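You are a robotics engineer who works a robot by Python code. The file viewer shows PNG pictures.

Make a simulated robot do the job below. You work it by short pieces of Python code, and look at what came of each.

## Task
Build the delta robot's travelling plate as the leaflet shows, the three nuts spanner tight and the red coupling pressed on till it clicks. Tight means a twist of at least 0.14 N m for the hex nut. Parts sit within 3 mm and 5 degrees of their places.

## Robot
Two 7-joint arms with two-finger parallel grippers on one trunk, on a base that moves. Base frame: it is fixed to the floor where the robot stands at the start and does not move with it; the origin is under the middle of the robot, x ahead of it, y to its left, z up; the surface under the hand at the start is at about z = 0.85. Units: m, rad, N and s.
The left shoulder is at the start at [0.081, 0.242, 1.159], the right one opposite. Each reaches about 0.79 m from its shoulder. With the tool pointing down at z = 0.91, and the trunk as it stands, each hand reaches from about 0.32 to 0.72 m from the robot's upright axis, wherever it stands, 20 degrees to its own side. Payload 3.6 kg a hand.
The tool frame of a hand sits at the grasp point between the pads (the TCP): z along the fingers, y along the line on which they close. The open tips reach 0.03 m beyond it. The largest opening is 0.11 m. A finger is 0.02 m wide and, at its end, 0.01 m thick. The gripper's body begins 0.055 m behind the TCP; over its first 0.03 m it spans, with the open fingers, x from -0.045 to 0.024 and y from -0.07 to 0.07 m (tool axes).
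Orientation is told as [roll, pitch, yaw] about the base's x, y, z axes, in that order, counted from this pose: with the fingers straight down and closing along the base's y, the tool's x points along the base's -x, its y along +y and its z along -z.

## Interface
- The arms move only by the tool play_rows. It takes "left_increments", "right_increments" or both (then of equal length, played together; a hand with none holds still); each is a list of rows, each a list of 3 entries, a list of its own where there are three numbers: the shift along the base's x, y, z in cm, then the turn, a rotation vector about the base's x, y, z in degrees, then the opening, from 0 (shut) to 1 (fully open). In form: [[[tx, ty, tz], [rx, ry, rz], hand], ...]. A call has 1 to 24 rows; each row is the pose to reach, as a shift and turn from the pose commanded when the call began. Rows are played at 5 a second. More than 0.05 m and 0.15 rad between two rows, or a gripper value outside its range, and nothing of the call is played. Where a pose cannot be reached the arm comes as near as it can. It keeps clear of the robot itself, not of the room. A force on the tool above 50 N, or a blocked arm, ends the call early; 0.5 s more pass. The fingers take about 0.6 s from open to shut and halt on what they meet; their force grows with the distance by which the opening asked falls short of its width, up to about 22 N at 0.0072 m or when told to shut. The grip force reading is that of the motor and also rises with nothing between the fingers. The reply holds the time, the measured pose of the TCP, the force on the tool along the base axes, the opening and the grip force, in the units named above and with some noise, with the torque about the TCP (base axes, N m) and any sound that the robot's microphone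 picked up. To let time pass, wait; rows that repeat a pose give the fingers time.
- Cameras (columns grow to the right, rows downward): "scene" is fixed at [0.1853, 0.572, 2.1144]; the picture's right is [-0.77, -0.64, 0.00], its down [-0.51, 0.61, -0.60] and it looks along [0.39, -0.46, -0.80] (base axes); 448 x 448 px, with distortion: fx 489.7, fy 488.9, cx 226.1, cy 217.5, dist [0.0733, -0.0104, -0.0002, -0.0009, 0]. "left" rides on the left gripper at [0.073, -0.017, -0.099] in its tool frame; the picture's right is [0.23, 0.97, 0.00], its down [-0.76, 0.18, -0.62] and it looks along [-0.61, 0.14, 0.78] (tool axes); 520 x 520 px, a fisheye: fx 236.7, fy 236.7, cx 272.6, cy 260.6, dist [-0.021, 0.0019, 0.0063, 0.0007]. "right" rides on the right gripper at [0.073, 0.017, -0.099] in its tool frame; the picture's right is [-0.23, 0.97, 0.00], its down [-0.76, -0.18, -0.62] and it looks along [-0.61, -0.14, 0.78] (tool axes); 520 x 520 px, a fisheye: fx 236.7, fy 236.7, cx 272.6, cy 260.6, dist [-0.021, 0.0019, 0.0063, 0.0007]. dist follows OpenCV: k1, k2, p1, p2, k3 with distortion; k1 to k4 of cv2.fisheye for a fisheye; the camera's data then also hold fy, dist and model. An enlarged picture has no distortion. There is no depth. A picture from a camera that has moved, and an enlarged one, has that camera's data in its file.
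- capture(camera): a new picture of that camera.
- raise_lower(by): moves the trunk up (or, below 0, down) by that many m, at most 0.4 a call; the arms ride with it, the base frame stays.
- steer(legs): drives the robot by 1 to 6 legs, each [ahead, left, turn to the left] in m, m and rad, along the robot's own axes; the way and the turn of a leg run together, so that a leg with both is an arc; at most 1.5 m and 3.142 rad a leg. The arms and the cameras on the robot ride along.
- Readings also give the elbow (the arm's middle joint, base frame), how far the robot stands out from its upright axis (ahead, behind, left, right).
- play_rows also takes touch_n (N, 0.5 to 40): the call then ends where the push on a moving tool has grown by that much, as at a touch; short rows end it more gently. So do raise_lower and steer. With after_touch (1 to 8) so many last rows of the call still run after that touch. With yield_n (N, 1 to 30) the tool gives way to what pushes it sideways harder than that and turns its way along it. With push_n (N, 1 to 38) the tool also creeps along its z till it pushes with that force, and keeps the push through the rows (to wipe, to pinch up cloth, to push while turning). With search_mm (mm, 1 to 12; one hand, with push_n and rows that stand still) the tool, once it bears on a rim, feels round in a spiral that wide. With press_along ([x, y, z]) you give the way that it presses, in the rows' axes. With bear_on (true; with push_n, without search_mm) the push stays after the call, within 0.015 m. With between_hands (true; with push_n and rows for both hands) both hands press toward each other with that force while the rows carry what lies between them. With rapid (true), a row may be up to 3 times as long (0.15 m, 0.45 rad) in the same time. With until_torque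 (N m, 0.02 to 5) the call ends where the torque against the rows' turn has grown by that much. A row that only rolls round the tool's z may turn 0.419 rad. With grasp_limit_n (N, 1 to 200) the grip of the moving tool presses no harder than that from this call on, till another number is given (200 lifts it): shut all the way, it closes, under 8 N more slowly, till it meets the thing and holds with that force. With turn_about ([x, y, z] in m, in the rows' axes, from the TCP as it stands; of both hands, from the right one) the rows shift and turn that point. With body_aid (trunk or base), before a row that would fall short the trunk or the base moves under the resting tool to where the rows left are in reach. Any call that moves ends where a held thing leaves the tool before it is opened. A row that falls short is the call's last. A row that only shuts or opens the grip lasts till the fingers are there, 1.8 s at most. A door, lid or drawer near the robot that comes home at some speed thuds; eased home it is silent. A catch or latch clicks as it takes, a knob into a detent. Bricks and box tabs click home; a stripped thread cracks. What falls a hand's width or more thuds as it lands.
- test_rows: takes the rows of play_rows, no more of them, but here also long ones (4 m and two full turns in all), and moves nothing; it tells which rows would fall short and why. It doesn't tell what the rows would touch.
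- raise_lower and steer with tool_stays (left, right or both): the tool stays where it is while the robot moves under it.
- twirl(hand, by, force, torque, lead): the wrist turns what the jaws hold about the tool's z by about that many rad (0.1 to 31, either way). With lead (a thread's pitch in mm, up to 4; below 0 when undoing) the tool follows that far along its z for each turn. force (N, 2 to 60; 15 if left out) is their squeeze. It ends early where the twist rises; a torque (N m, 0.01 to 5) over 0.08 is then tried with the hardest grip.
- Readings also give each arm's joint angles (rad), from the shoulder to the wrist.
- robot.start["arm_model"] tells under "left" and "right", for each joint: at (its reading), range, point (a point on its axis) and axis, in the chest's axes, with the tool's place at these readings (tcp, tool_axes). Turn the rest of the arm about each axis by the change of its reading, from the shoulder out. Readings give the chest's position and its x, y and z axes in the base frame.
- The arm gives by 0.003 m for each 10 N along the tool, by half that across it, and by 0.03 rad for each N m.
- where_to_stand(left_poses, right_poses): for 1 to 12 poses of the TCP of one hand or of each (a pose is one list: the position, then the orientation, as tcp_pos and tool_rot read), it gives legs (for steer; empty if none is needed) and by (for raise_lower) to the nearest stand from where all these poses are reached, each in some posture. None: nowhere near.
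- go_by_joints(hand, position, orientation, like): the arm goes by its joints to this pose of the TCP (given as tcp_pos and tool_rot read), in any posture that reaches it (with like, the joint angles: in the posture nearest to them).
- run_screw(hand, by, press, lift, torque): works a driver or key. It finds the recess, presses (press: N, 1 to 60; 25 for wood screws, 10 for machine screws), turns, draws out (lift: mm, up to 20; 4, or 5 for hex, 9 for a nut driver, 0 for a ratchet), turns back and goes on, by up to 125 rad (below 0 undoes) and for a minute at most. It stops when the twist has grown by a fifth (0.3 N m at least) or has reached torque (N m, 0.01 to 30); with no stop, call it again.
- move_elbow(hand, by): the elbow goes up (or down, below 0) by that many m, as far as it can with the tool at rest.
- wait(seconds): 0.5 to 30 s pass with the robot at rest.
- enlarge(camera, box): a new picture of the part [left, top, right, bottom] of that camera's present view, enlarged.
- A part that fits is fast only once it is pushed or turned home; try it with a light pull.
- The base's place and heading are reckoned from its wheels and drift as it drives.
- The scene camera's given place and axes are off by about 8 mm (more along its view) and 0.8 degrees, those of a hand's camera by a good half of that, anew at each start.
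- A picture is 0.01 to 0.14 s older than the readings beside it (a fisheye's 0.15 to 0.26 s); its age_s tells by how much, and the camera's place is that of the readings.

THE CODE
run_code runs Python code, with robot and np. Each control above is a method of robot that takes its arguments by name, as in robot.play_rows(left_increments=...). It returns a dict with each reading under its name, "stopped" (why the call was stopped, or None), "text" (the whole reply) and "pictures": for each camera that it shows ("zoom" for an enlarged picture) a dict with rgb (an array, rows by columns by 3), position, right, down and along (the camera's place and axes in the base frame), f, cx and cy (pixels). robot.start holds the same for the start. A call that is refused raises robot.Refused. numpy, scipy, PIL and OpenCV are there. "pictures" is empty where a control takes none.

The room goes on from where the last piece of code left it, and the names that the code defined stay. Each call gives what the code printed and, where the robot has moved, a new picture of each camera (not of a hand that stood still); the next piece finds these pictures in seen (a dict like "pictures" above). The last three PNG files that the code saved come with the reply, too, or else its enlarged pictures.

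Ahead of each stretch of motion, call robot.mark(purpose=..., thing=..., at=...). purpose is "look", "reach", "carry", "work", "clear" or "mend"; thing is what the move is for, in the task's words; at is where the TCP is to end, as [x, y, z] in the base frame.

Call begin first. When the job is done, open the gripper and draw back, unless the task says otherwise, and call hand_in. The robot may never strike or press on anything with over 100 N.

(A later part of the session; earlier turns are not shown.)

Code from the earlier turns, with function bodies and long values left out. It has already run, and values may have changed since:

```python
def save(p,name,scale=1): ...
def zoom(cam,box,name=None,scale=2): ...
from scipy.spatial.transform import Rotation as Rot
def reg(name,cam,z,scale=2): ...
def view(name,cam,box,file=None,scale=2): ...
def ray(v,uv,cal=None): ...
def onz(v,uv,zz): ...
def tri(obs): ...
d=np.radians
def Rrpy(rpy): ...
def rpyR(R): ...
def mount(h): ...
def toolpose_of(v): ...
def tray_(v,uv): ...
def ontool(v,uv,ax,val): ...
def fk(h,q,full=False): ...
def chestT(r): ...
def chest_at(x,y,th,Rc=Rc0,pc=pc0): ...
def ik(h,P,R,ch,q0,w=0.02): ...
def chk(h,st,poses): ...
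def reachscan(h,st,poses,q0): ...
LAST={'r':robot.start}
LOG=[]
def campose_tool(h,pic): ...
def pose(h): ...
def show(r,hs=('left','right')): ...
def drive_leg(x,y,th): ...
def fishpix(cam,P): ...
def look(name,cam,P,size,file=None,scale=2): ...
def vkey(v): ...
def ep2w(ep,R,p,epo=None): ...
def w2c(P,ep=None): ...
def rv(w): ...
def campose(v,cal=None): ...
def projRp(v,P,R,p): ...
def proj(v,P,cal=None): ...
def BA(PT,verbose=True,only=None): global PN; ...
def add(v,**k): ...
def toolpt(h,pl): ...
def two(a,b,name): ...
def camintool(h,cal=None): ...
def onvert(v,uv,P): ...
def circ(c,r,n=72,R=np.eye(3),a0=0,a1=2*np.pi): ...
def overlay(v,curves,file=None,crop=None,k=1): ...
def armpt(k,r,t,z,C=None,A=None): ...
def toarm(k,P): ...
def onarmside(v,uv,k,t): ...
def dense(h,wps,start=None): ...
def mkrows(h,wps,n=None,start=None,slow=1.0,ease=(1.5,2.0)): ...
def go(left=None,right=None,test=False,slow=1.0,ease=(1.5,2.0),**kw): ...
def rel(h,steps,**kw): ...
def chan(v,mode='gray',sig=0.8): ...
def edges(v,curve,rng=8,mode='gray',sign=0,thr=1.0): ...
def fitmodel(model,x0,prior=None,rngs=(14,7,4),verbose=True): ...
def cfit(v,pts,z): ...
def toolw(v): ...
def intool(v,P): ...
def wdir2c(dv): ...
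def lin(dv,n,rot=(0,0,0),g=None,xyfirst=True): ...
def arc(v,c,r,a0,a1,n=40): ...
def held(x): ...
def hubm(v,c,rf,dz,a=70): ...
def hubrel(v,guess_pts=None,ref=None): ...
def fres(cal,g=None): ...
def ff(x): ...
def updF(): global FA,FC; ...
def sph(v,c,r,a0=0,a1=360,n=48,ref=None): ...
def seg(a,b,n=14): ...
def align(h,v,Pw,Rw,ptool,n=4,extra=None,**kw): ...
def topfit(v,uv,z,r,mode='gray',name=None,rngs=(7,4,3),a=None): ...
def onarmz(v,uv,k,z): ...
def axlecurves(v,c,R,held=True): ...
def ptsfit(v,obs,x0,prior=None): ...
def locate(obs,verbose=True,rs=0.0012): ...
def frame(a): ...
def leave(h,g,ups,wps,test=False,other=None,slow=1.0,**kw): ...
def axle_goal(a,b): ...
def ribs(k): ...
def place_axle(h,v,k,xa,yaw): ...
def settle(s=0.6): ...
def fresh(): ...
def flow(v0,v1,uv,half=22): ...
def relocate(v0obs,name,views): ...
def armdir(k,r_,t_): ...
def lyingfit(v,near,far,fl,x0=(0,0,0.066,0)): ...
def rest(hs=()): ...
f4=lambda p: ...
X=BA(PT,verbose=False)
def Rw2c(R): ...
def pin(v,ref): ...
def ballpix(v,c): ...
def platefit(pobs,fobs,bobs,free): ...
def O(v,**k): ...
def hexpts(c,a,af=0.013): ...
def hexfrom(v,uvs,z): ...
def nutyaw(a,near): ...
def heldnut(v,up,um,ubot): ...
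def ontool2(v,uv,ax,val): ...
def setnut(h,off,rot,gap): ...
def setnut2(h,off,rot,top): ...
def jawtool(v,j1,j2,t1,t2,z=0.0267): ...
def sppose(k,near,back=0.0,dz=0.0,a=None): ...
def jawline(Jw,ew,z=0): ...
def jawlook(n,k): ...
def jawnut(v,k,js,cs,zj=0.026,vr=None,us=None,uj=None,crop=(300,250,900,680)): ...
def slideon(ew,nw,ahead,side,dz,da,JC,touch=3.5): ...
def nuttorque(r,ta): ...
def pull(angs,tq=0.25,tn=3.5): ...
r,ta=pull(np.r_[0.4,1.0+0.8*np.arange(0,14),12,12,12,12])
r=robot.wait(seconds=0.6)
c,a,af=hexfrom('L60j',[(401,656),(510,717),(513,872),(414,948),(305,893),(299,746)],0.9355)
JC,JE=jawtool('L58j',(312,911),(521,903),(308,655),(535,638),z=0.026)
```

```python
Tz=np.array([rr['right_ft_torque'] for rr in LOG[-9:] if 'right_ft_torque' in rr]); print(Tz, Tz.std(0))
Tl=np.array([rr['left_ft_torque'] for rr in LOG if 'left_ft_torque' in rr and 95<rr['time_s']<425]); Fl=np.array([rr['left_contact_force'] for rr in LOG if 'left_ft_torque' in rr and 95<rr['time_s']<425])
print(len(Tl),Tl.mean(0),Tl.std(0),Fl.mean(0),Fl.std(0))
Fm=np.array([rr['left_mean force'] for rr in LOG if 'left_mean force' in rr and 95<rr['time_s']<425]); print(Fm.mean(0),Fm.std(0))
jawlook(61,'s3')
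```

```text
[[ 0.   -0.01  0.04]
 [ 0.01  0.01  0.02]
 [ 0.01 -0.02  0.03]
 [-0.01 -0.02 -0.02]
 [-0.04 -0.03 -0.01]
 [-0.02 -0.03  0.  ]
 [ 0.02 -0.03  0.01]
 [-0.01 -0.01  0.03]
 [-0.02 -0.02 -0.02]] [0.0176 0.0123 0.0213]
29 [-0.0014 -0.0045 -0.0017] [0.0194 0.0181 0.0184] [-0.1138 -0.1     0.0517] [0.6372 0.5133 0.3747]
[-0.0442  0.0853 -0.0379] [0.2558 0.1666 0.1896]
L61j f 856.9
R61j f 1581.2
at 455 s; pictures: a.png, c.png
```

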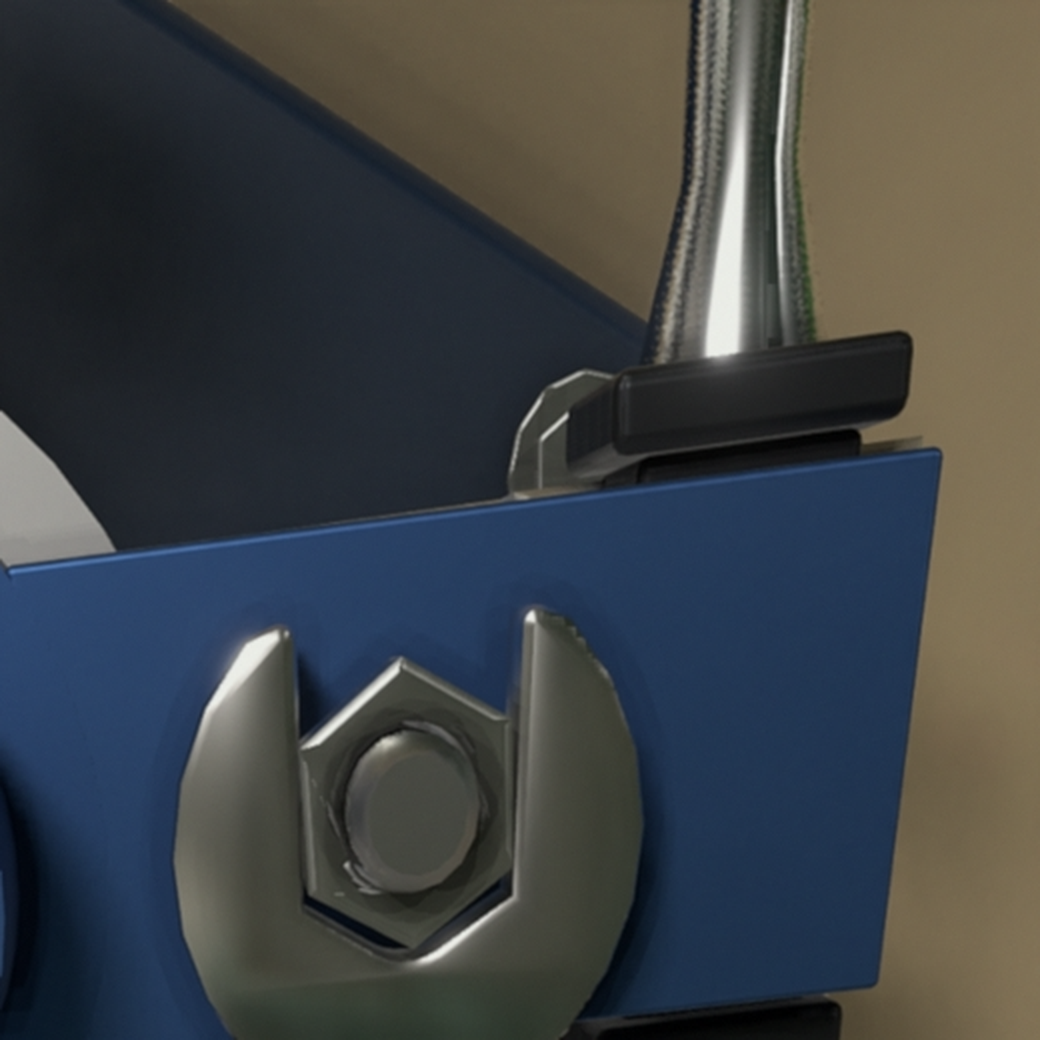

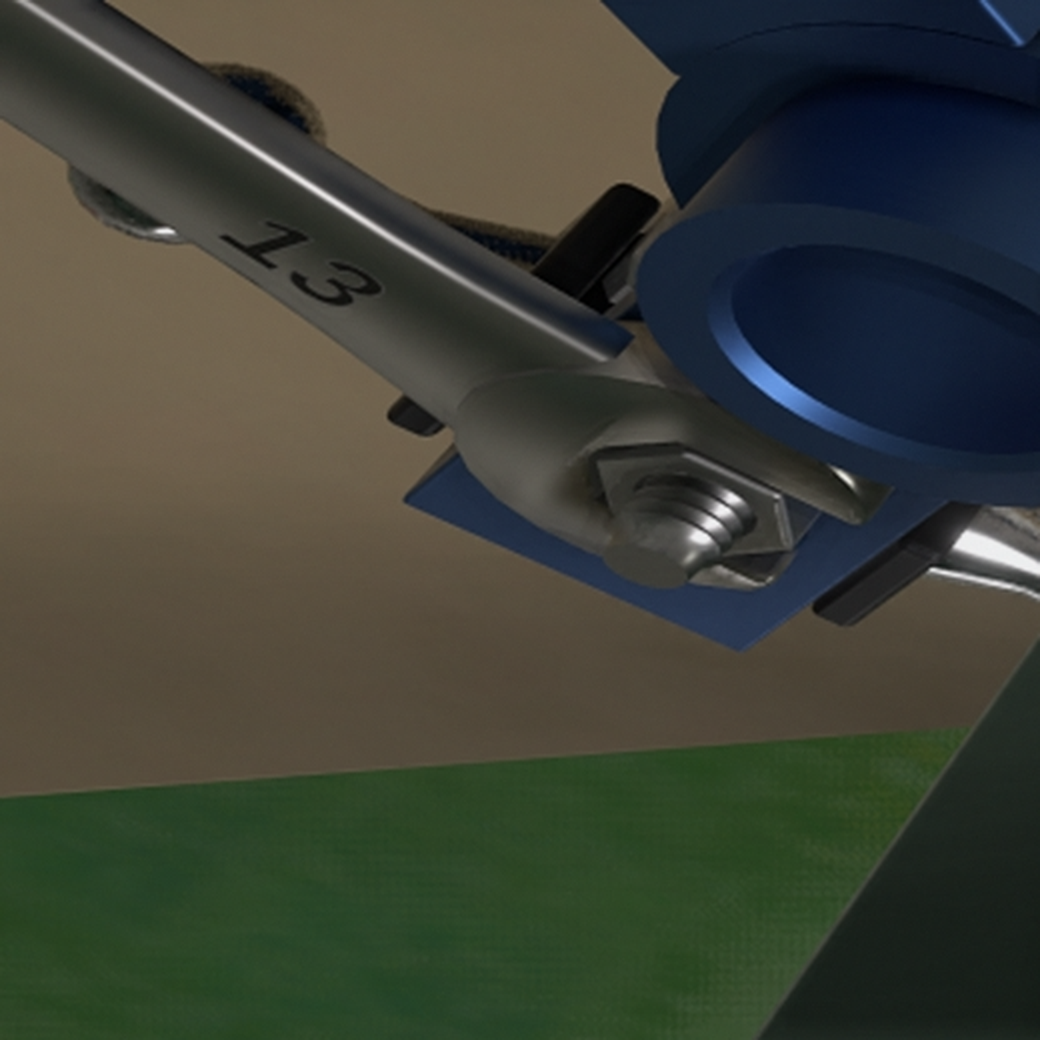

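```python
def sample(ta,n=2):
    o=[]
    for _ in range(n):
        r=robot.wait(seconds=0.5); LAST['r']=r; LOG.append(r); o.append(nuttorque(r,ta))
    return o
r,ta=pull(np.r_[0.4,1.2,2.2,3.2,4.2,5.2,6.2,7.2,8.2,9.1,9.7,10],tq=0.25,tn=4)
Rs,ps=pose('left'); ta=Rs@(JC+JE*0.0008)
sample(ta,2)
jawlook(62,'s3')
```

```text
t 459.4 stopped: stopped in row 11 (left hand): the force on the tool changed by as much as was asked; the commanded pose now lies on the row's line, as far along as the tool got
left [0.6385, 0.0069, 0.9609] [ 0.52  0.11 -0.29] F [1.2, 3.3, -0.4] T [0.0, -0.01, 0.2] gap 0.013 22.0 q [1.995, 0.485, -1.868, 2.0, 2.175, -1.585, 2.185]
  > left joints allow a turn about the tool's z of: [5.934, -1.396]
  > stopped in row 11 (left hand): the force on the tool changed by as much as was asked; the commanded pose now lies on the row's line, as far along as the tool got
F [ 1.2  3.3 -0.4] T [ 0.   -0.01  0.2 ] twist on nut: 0.421 (mean F) 0.421 (this F)
F [ 1.61  1.43 -0.85] T [ 0.03 -0.03  0.21] twist on nut: 0.311 (mean F) 0.206 (this F)
F [ 1.61 -0.2  -1.44] T [ 0.04 -0.15  0.23] twist on nut: 0.213 (mean F) 0.190 (this F)
L62j f 856.9
R62j f 1581.2
at 460 s; pictures: scene, left, a.png, c.png
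```

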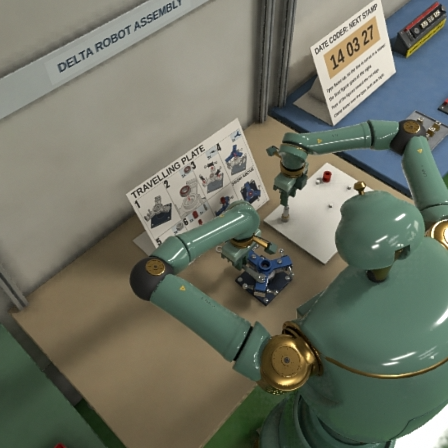

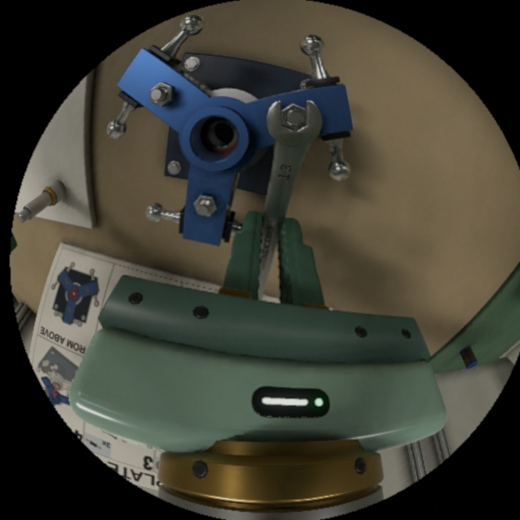

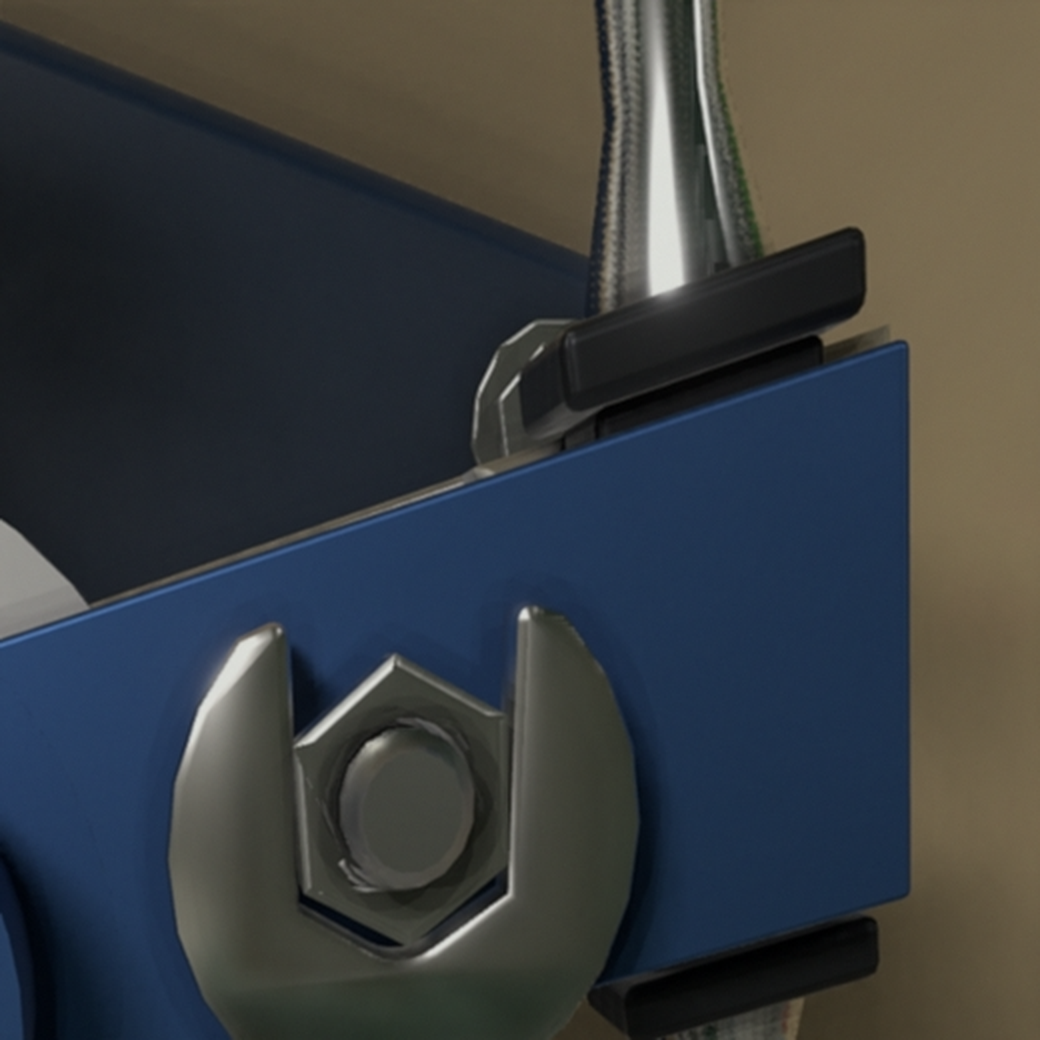

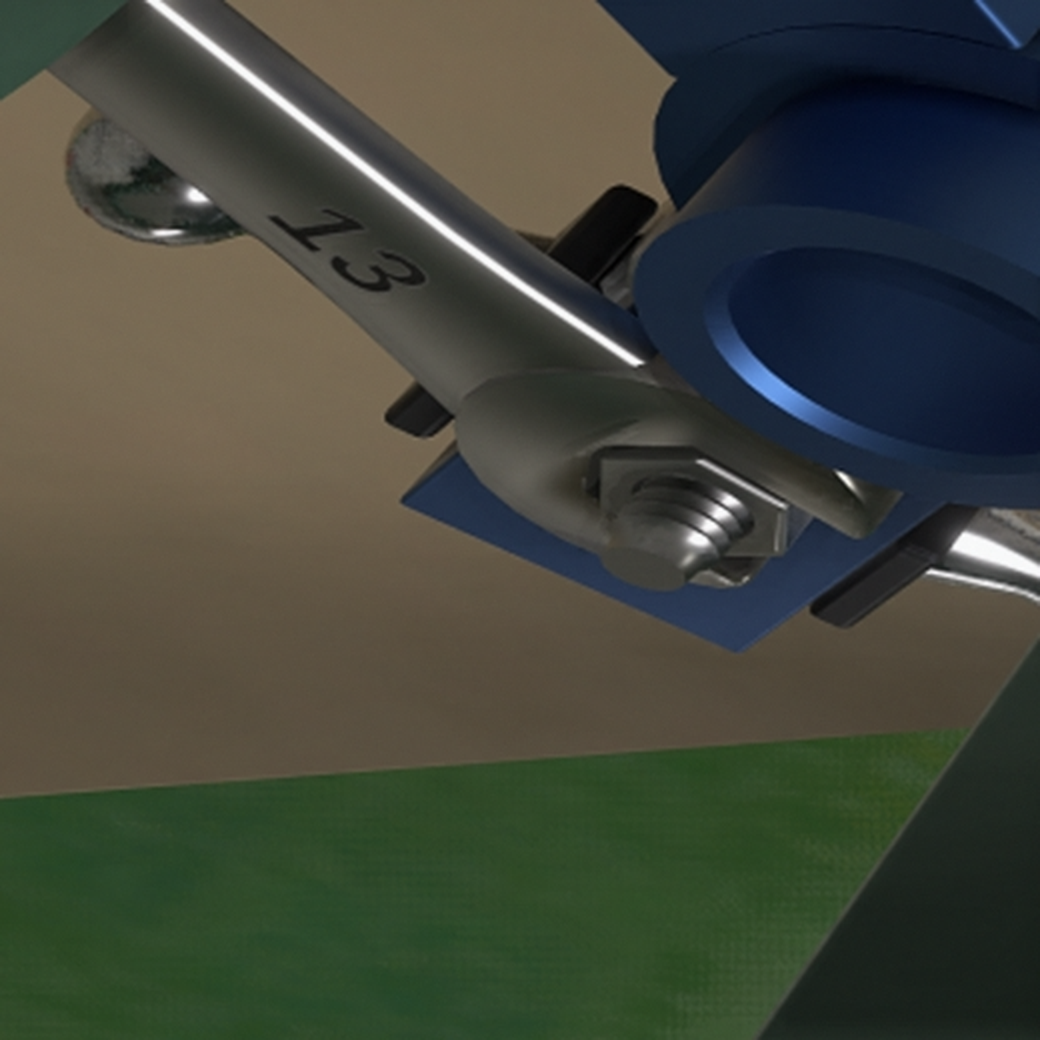

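```python
def spleave(back,wps,test=False,**kw):
    Rs,ps=pose('left'); ta=Rs@(JC+JE*0.0008); Rb=Rot.from_rotvec([0,0,d(back)]).as_matrix(); e=Rb@Rs@JE; e[2]=0
    sh=ta-Rb@ta; Rh=Rot.from_rotvec([0,0,d(back*0.55)]).as_matrix()
    pre=[(ta-Rh@ta,back*0.55),(sh,back),(sh-e*0.0015+[0,0,0.001],back),(sh-e*0.004+[0,0,0.006],back),(sh-e*0.005+[0,0,0.015],back)]
    rows=[[(np.array(s_)*100).tolist(),[0,0,float(a_)],0.0] for s_,a_ in pre]
    p1=ps+pre[-1][0]; R1=Rb@Rs
    more=mkrows('left',wps,start=(R1,p1),ease=(0.7,2.5))
    for x in more:
        rows.append([(np.array(x[0])+pre[-1][0]*100).tolist(),np.degrees(Rot.from_matrix(Rot.from_rotvec(d(np.array(x[1]))).as_matrix()@Rb).as_rotvec()).tolist(),0.0])
    if test: print(len(rows),robot.test_rows(left_increments=rows)['text']); print(np.round([x[0]+x[1] for x in rows],2)); return rows
    r=robot.play_rows(left_increments=rows,**kw); show(r,('left',)); return r
JC,JE=jawtool('L58j',(312,911),(521,903),(308,655),(535,638),z=0.026)
p,y,e=sppose('s1',12,0.017,0.0005); Pb=w2c(p)+[0.0007,-0.0005,0]; yc=y+0.5
WL=[([0.67,0.003,0.985],[0,0,7],None),([Pb[0]-0.002,Pb[1],0.982],[0,0,yc],None),([Pb[0],Pb[1],0.974],[0,0,yc],None)]
_=spleave(3.7,WL,test=True)
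```

```text
width 0.013444011088267285 0.013510729199143555 dir -15.71458884050564 centre [ 0.0718 -0.0023  0.026 ]
9 every row is in reach
[[-0.01  0.26  0.    0.    0.    2.04]
 [-0.03  0.47  0.    0.    0.    3.7 ]
 [ 0.12  0.52  0.1   0.    0.    3.7 ]
 [ 0.35  0.6   0.6   0.    0.    3.7 ]
 [ 0.45  0.63  1.5   0.    0.    3.7 ]
 [ 2.36 -0.26  2.34 -0.2  -0.13  6.49]
 [ 5.43 -1.45  2.36 -0.22 -0.15 10.02]
 [ 7.34 -2.05  2.01 -0.22 -0.16 11.72]
 [ 7.46 -2.05  1.33 -0.22 -0.16 11.72]]
at 460 s; pictures: scene
```

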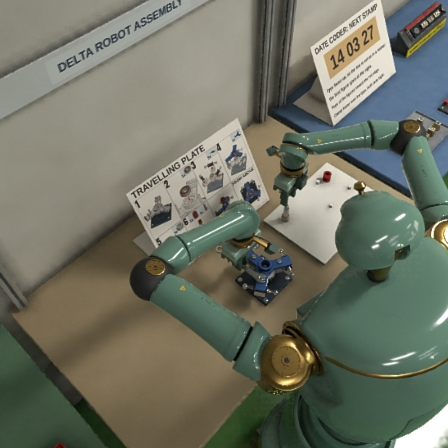

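```python
robot.mark(purpose='work',thing='spanner on hex nut 1',at=[float(x) for x in w2c(sppose('s1',12)[0])])
rows=spleave(3.7,WL,test=True); Rs,ps=pose('left')
for z_ in (0.967,0.963,0.9616,0.9616):
    x=[list(rows[-1][0]),list(rows[-1][1]),0.0]; x[0][2]=(z_-ps[2])*100; rows.append(x)
r=robot.play_rows(left_increments=rows); show(r,('left',))
jawlook(63,'s1')
```

```text
9 every row is in reach
[[-0.01  0.26  0.    0.    0.    2.04]
 [-0.03  0.47  0.    0.    0.    3.7 ]
 [ 0.12  0.52  0.1   0.    0.    3.7 ]
 [ 0.35  0.6   0.6   0.    0.    3.7 ]
 [ 0.45  0.63  1.5   0.    0.    3.7 ]
 [ 2.36 -0.26  2.34 -0.2  -0.13  6.49]
 [ 5.43 -1.45  2.36 -0.22 -0.15 10.02]
 [ 7.34 -2.05  2.01 -0.22 -0.16 11.72]
 [ 7.46 -2.05  1.33 -0.22 -0.16 11.72]]
t 463.3 stopped: None
left [0.7119, -0.0133, 0.9633] [-0.11 -0.06 10.66] F [0.2, 0.0, -0.4] T [-0.02, -0.02, -0.02] gap 0.0129 21.7 q [1.969, 0.414, -1.876, 1.679, 2.231, -1.599, 2.131]
  > left joints allow a turn about the tool's z of: [5.76, -1.396]
L63j f 856.9
R63j f 1619.3
at 463 s; pictures: scene, left, a.png, c.png
```

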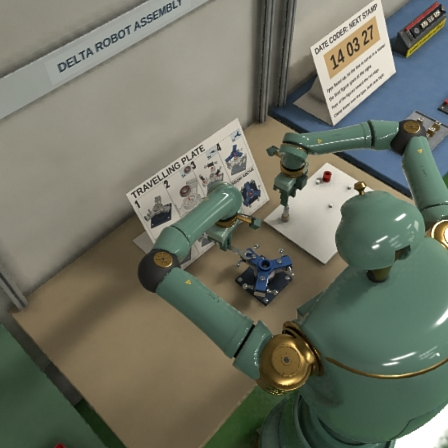

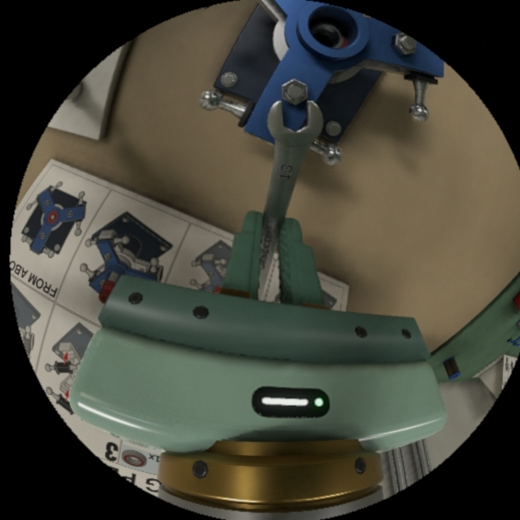

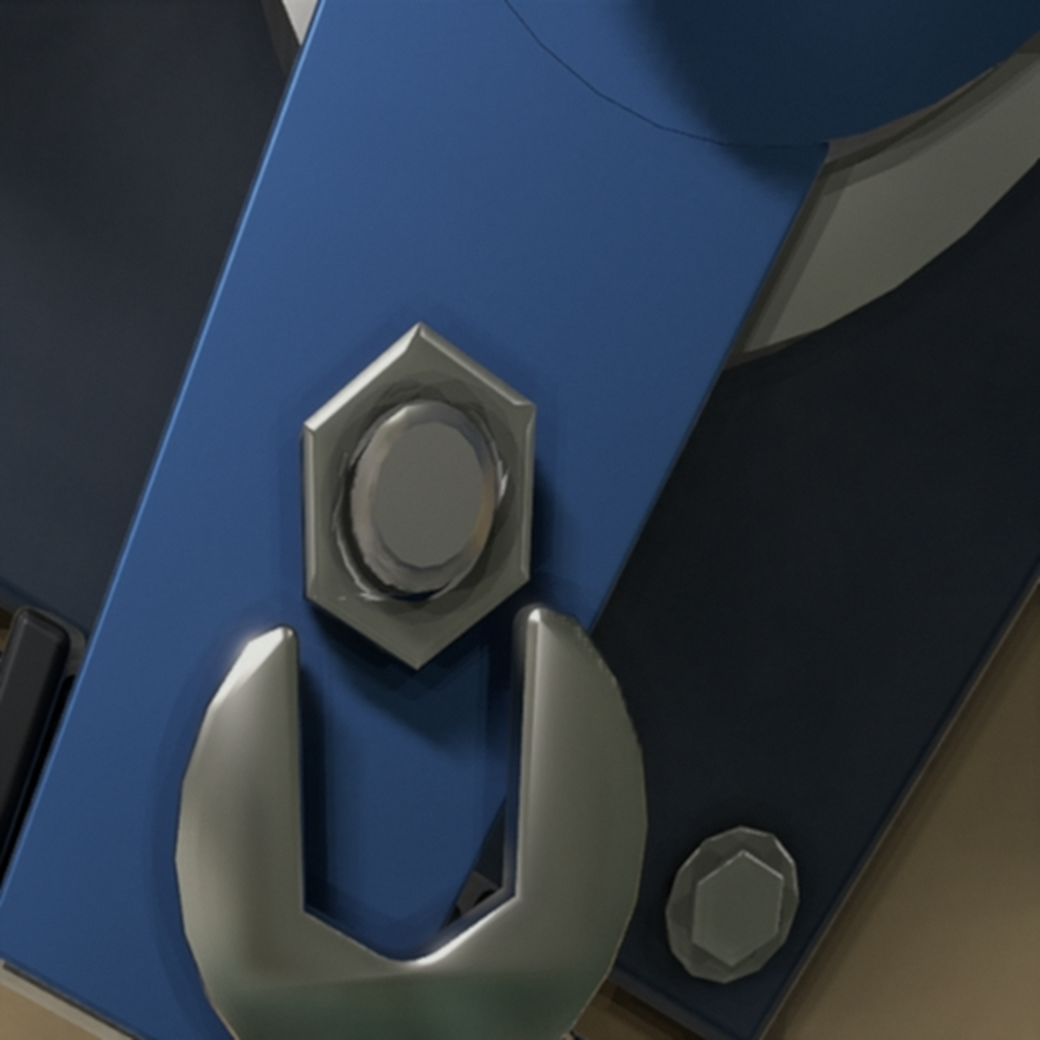

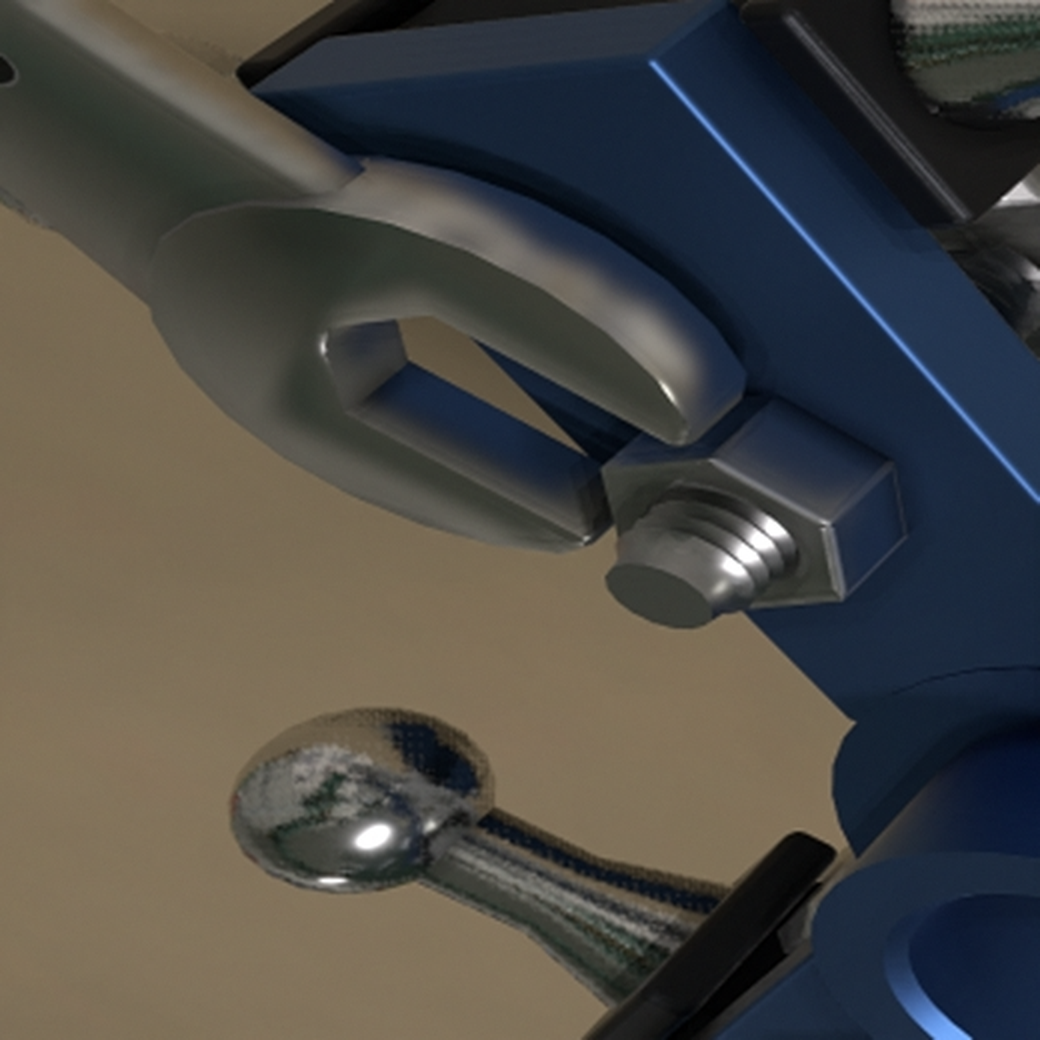

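```python
Jw,ew,nw,c,a,da,JC=jawnut('L63j','s1',[(304,911),(517,899),(299,650),(526,632)],[(420,321),(537,404),(531,578),(416,671),(305,596),(303,428)],vr='R63j',us=(659,596),uj=(352,413),crop=(280,220,920,660)); print(da)
```

```text
width 0.013687246785446132 0.013491265030205132 dir -16.361322130780458 centre [ 0.0718 -0.0028  0.026 ]
jaw [ 0.6372 -0.034   0.9354] ahead 0.0155 side -0.0003  nut normal 56.60 jaw normal 56.47 af 0.0130
fit [ 0.6201 -0.0389  0.003 ] n [36] med res 0.16
PN [ 2.2  0.2 -1.2] [-0. -0. -0.] res [-0. -0.]
tri [ 0.6376 -0.0263  0.9365]
0.1308973781551117
at 463 s; pictures: a.png
```

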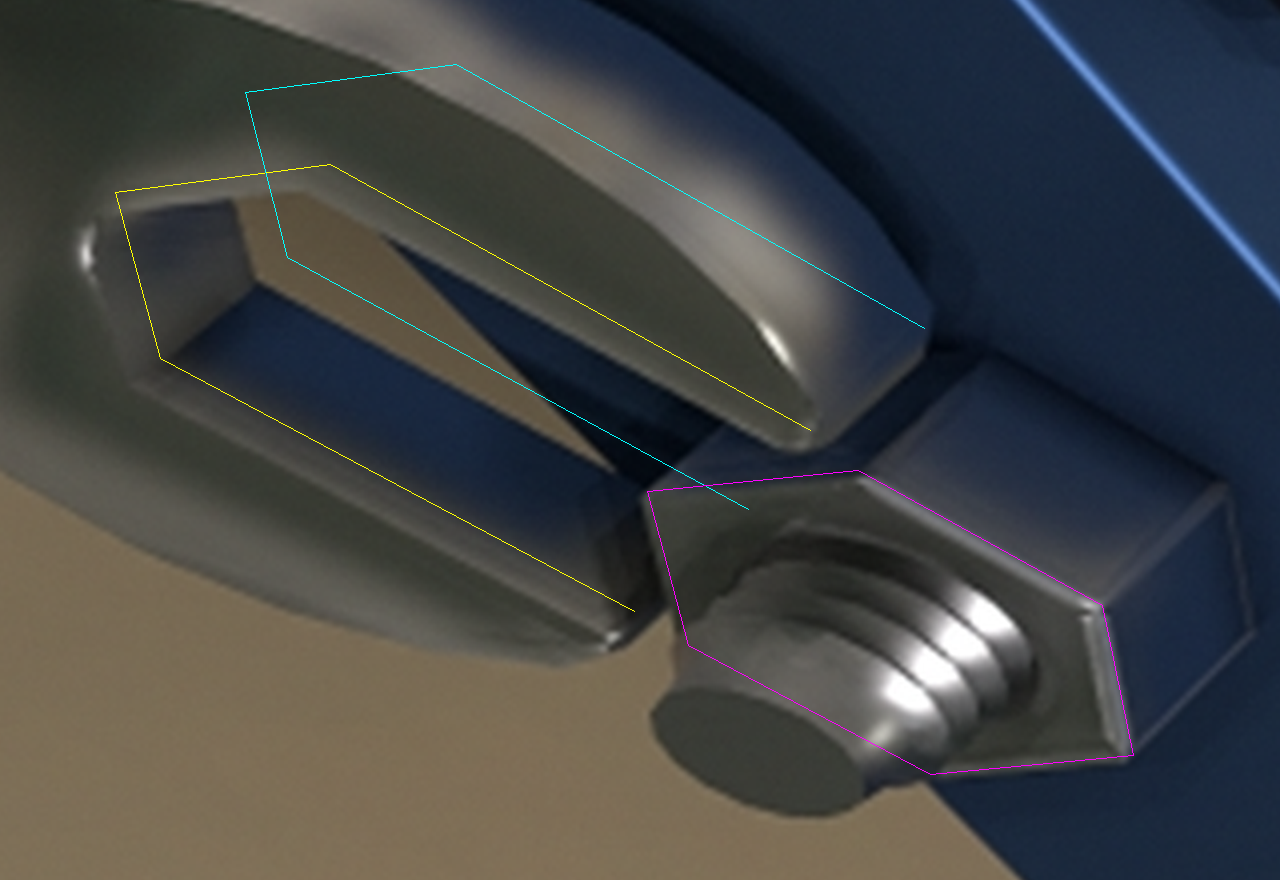

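```python
JE=np.array([np.cos(d(-16.3)),np.sin(d(-16.3)),0])
r=slideon(ew,nw,0.0155,-0.0004,-0.0004,0.1,JC)
jawlook(64,'s1')
```

```text
t 465.7 stopped: None
left [0.6987, -0.0195, 0.9626] [ 0.   -0.06 11.06] F [0.8, 0.9, -0.1] T [-0.03, -0.01, -0.01] gap 0.0129 22.2 q [1.979, 0.4, -1.883, 1.717, 2.225, -1.583, 2.182]
  > left joints allow a turn about the tool's z of: [5.76, -1.396]
L64j f 856.9
R64j f 1619.3
at 466 s; pictures: scene, left, a.png, c.png
```

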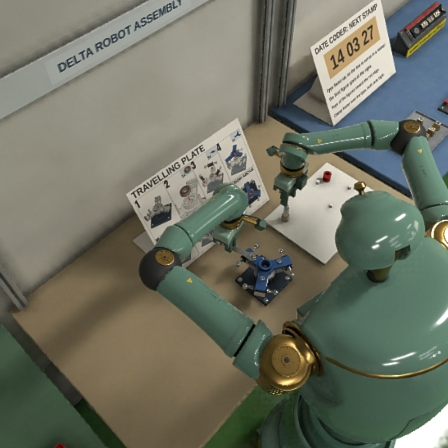

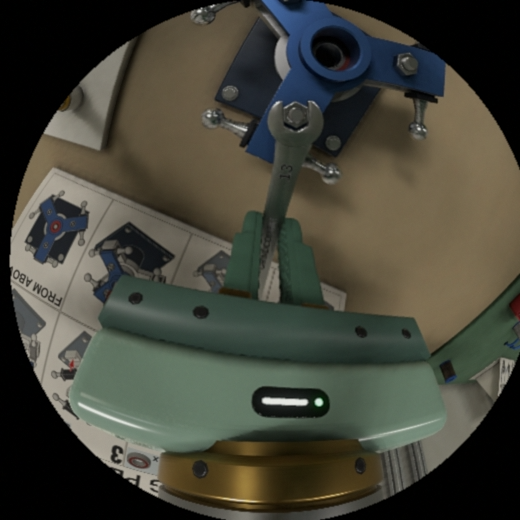

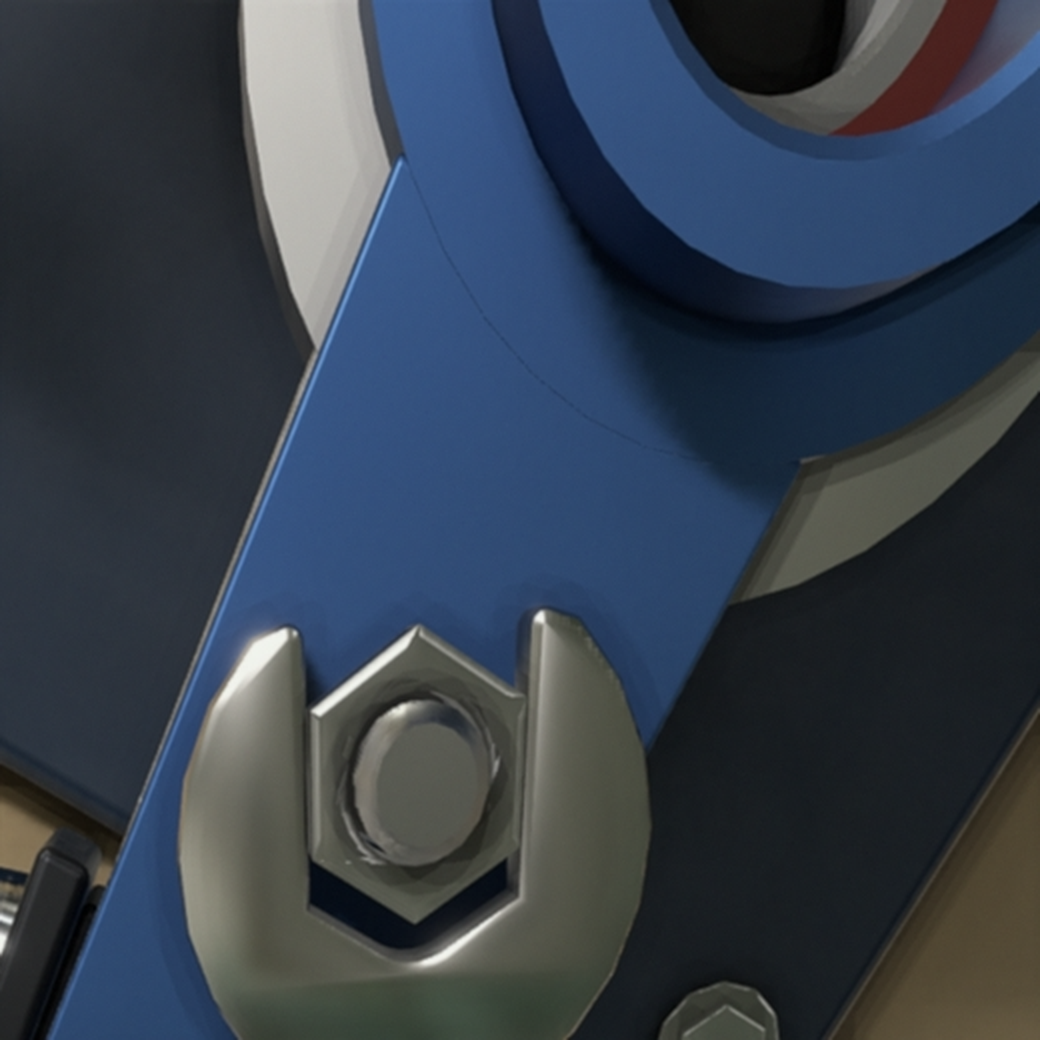

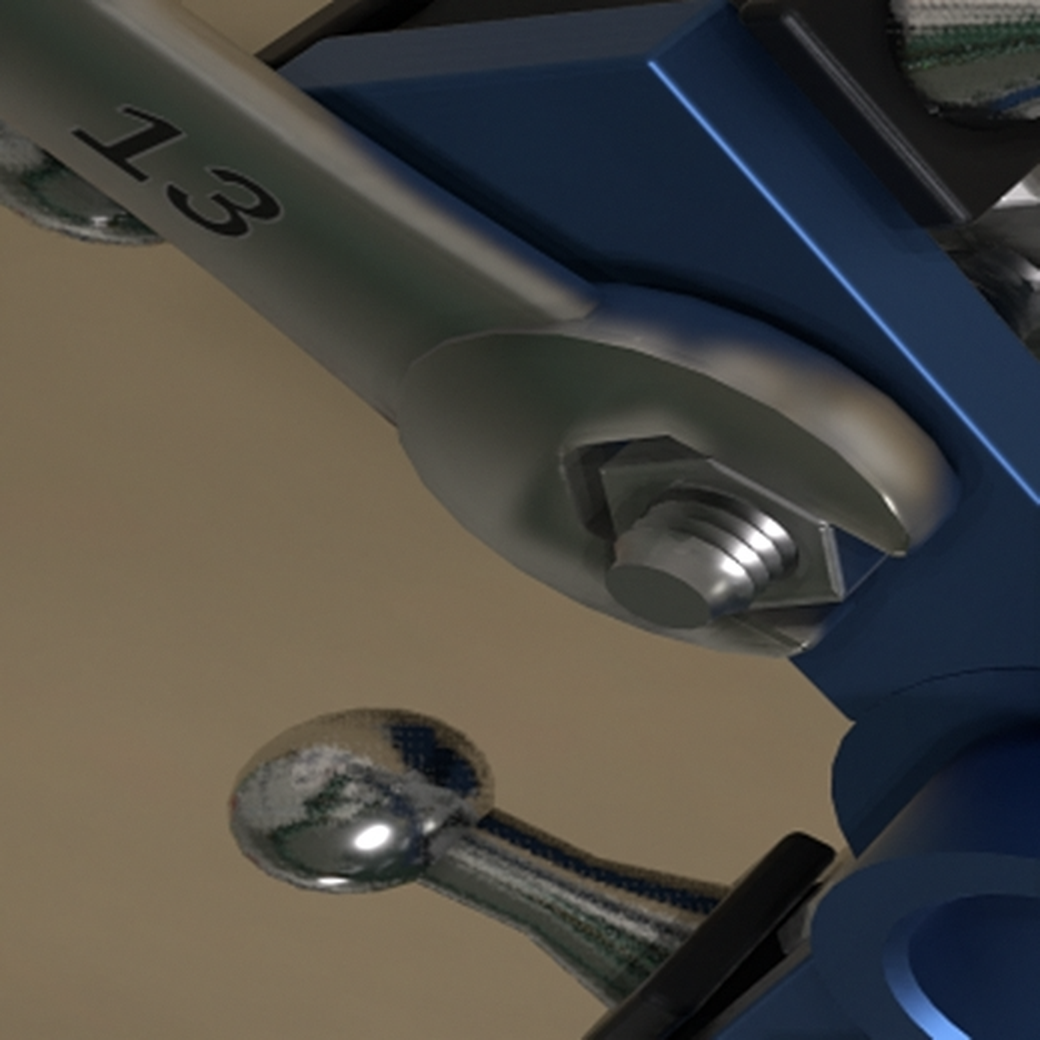

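```python
def pull2(angs,off,tq=0.19,tn=3.5):
    Rs,ps=pose('left'); ta=Rs@(JC+JE*off)
    r=rel('left',[([0,0,0],[0,0,-a_],None) for a_ in angs],turn_about=ta.tolist(),until_torque=tq,touch_n=tn)
    Rs,ps=pose('left'); ta=Rs@(JC+JE*off); nuttorque(r,ta); return r,ta
r,ta=pull2(np.r_[0.6,1.6+1.1*np.arange(0,18),21],0.0024)
sample(ta,1)
jawlook(65,'s1')
```

```text
t 467.9 stopped: stopped in row 9 (left hand): the force on the tool changed by as much as was asked; the commanded pose now lies on the row's line, as far along as the tool got
left [0.7003, -0.0289, 0.9622] [-0.11  0.06  3.27] F [1.1, -0.2, 0.2] T [-0.01, -0.02, 0.04] gap 0.0129 22.1 q [1.955, 0.375, -1.854, 1.684, 2.225, -1.609, 2.054]
  > left joints allow a turn about the tool's z of: [5.76, -1.571]
  > stopped in row 9 (left hand): the force on the tool changed by as much as was asked; the commanded pose now lies on the row's line, as far along as the tool got
F [ 1.1 -0.2  0.2] T [-0.01 -0.02  0.04] twist on nut: 0.017 (mean F) 0.017 (this F)
F [ 0.26 -1.57 -1.13] T [-0.01 -0.02  0.2 ] twist on nut: 0.082 (mean F) 0.056 (this F)
L65j f 856.9
R65j f 1619.3
at 468 s; pictures: scene, left, a.png, c.png
```

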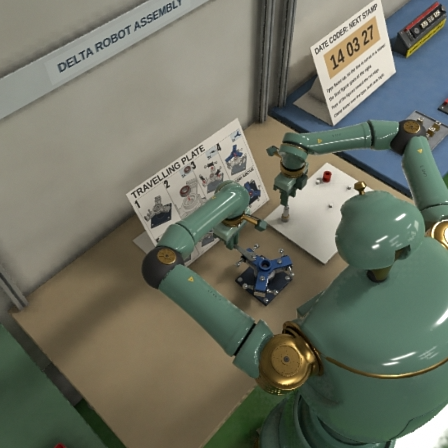

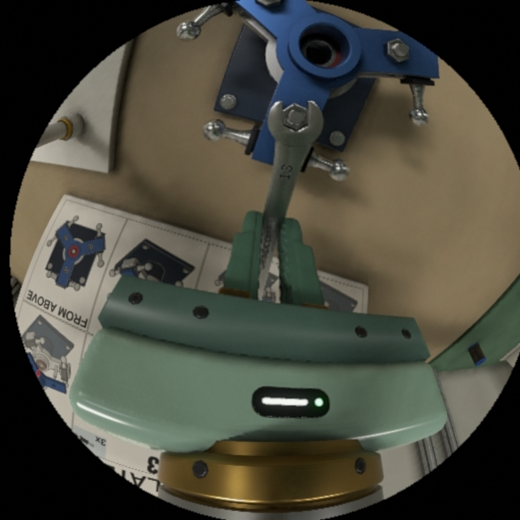

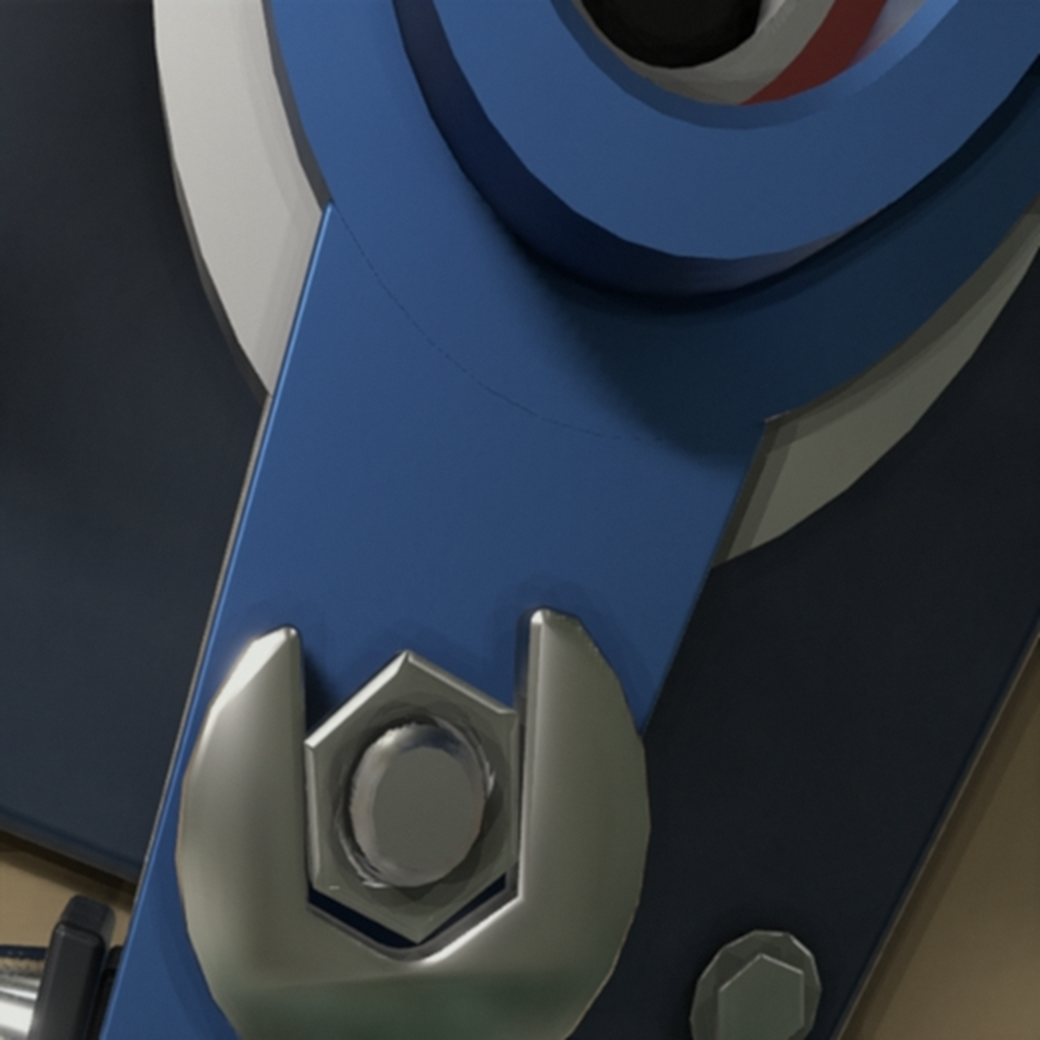

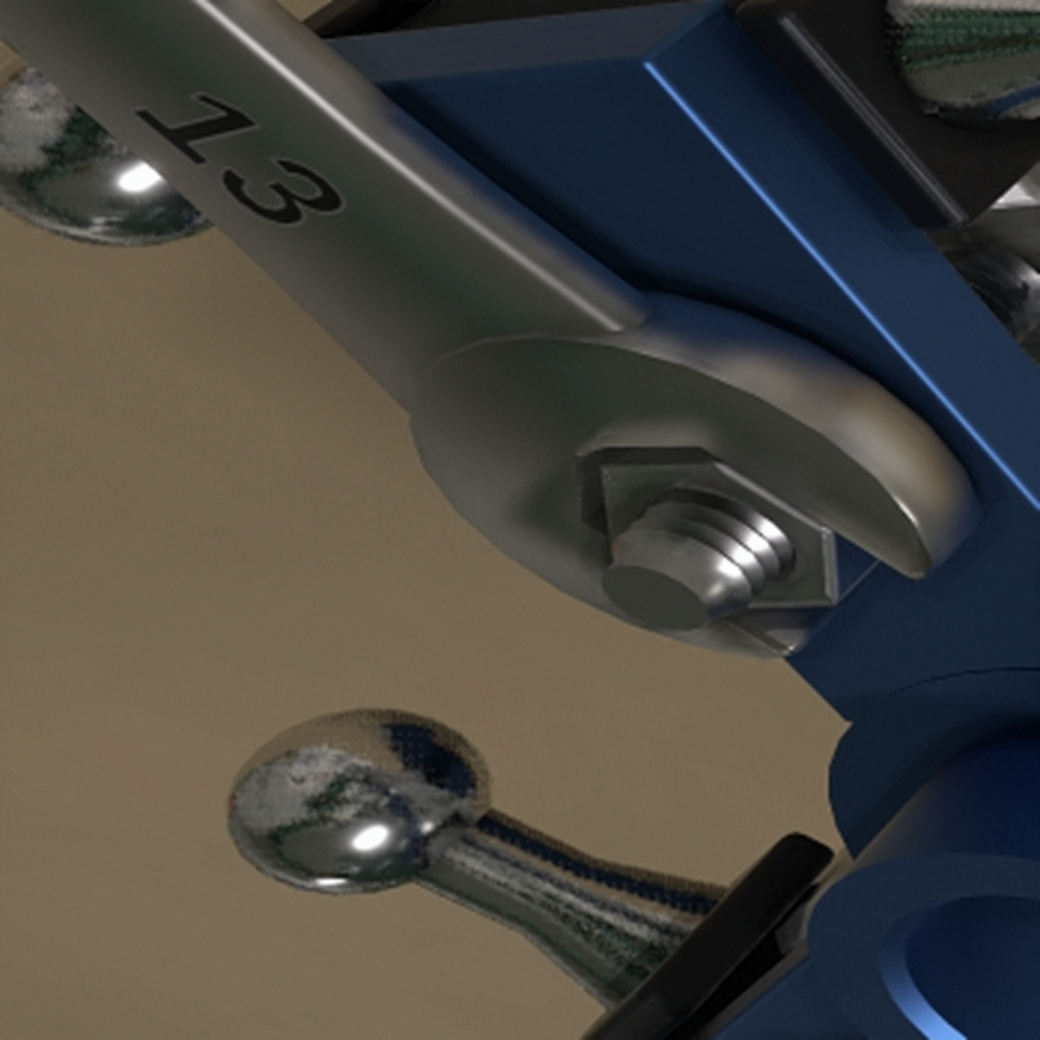

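```python
r,ta=pull2(np.r_[0.6,1.6+1.1*np.arange(0,10),12],0.0012,tq=0.3,tn=7)
sample(ta,2)
jawlook(66,'s1')
```

```text
t 473.0 stopped: None
left [0.7009, -0.0416, 0.9626] [-0.11 -0.17 -8.65] F [2.8, -0.5, -0.7] T [-0.09, 0.03, 0.4] gap 0.013 22.0 q [1.923, 0.34, -1.813, 1.646, 2.218, -1.648, 1.871]
  > left joints allow a turn about the tool's z of: [5.411, -1.745]
F [ 2.8 -0.5 -0.7] T [-0.09  0.03  0.4 ] twist on nut: 0.386 (mean F) 0.386 (this F)
F [ 2.4  -1.28 -0.62] T [ 0.02 -0.12  0.32] twist on nut: 0.247 (mean F) 0.148 (this F)
F [ 2.64 -1.13 -0.65] T [-0.11  0.    0.29] twist on nut: 0.229 (mean F) 0.217 (this F)
L66j f 856.9
R66j f 1619.3
at 474 s; pictures: scene, left, a.png, c.png
```

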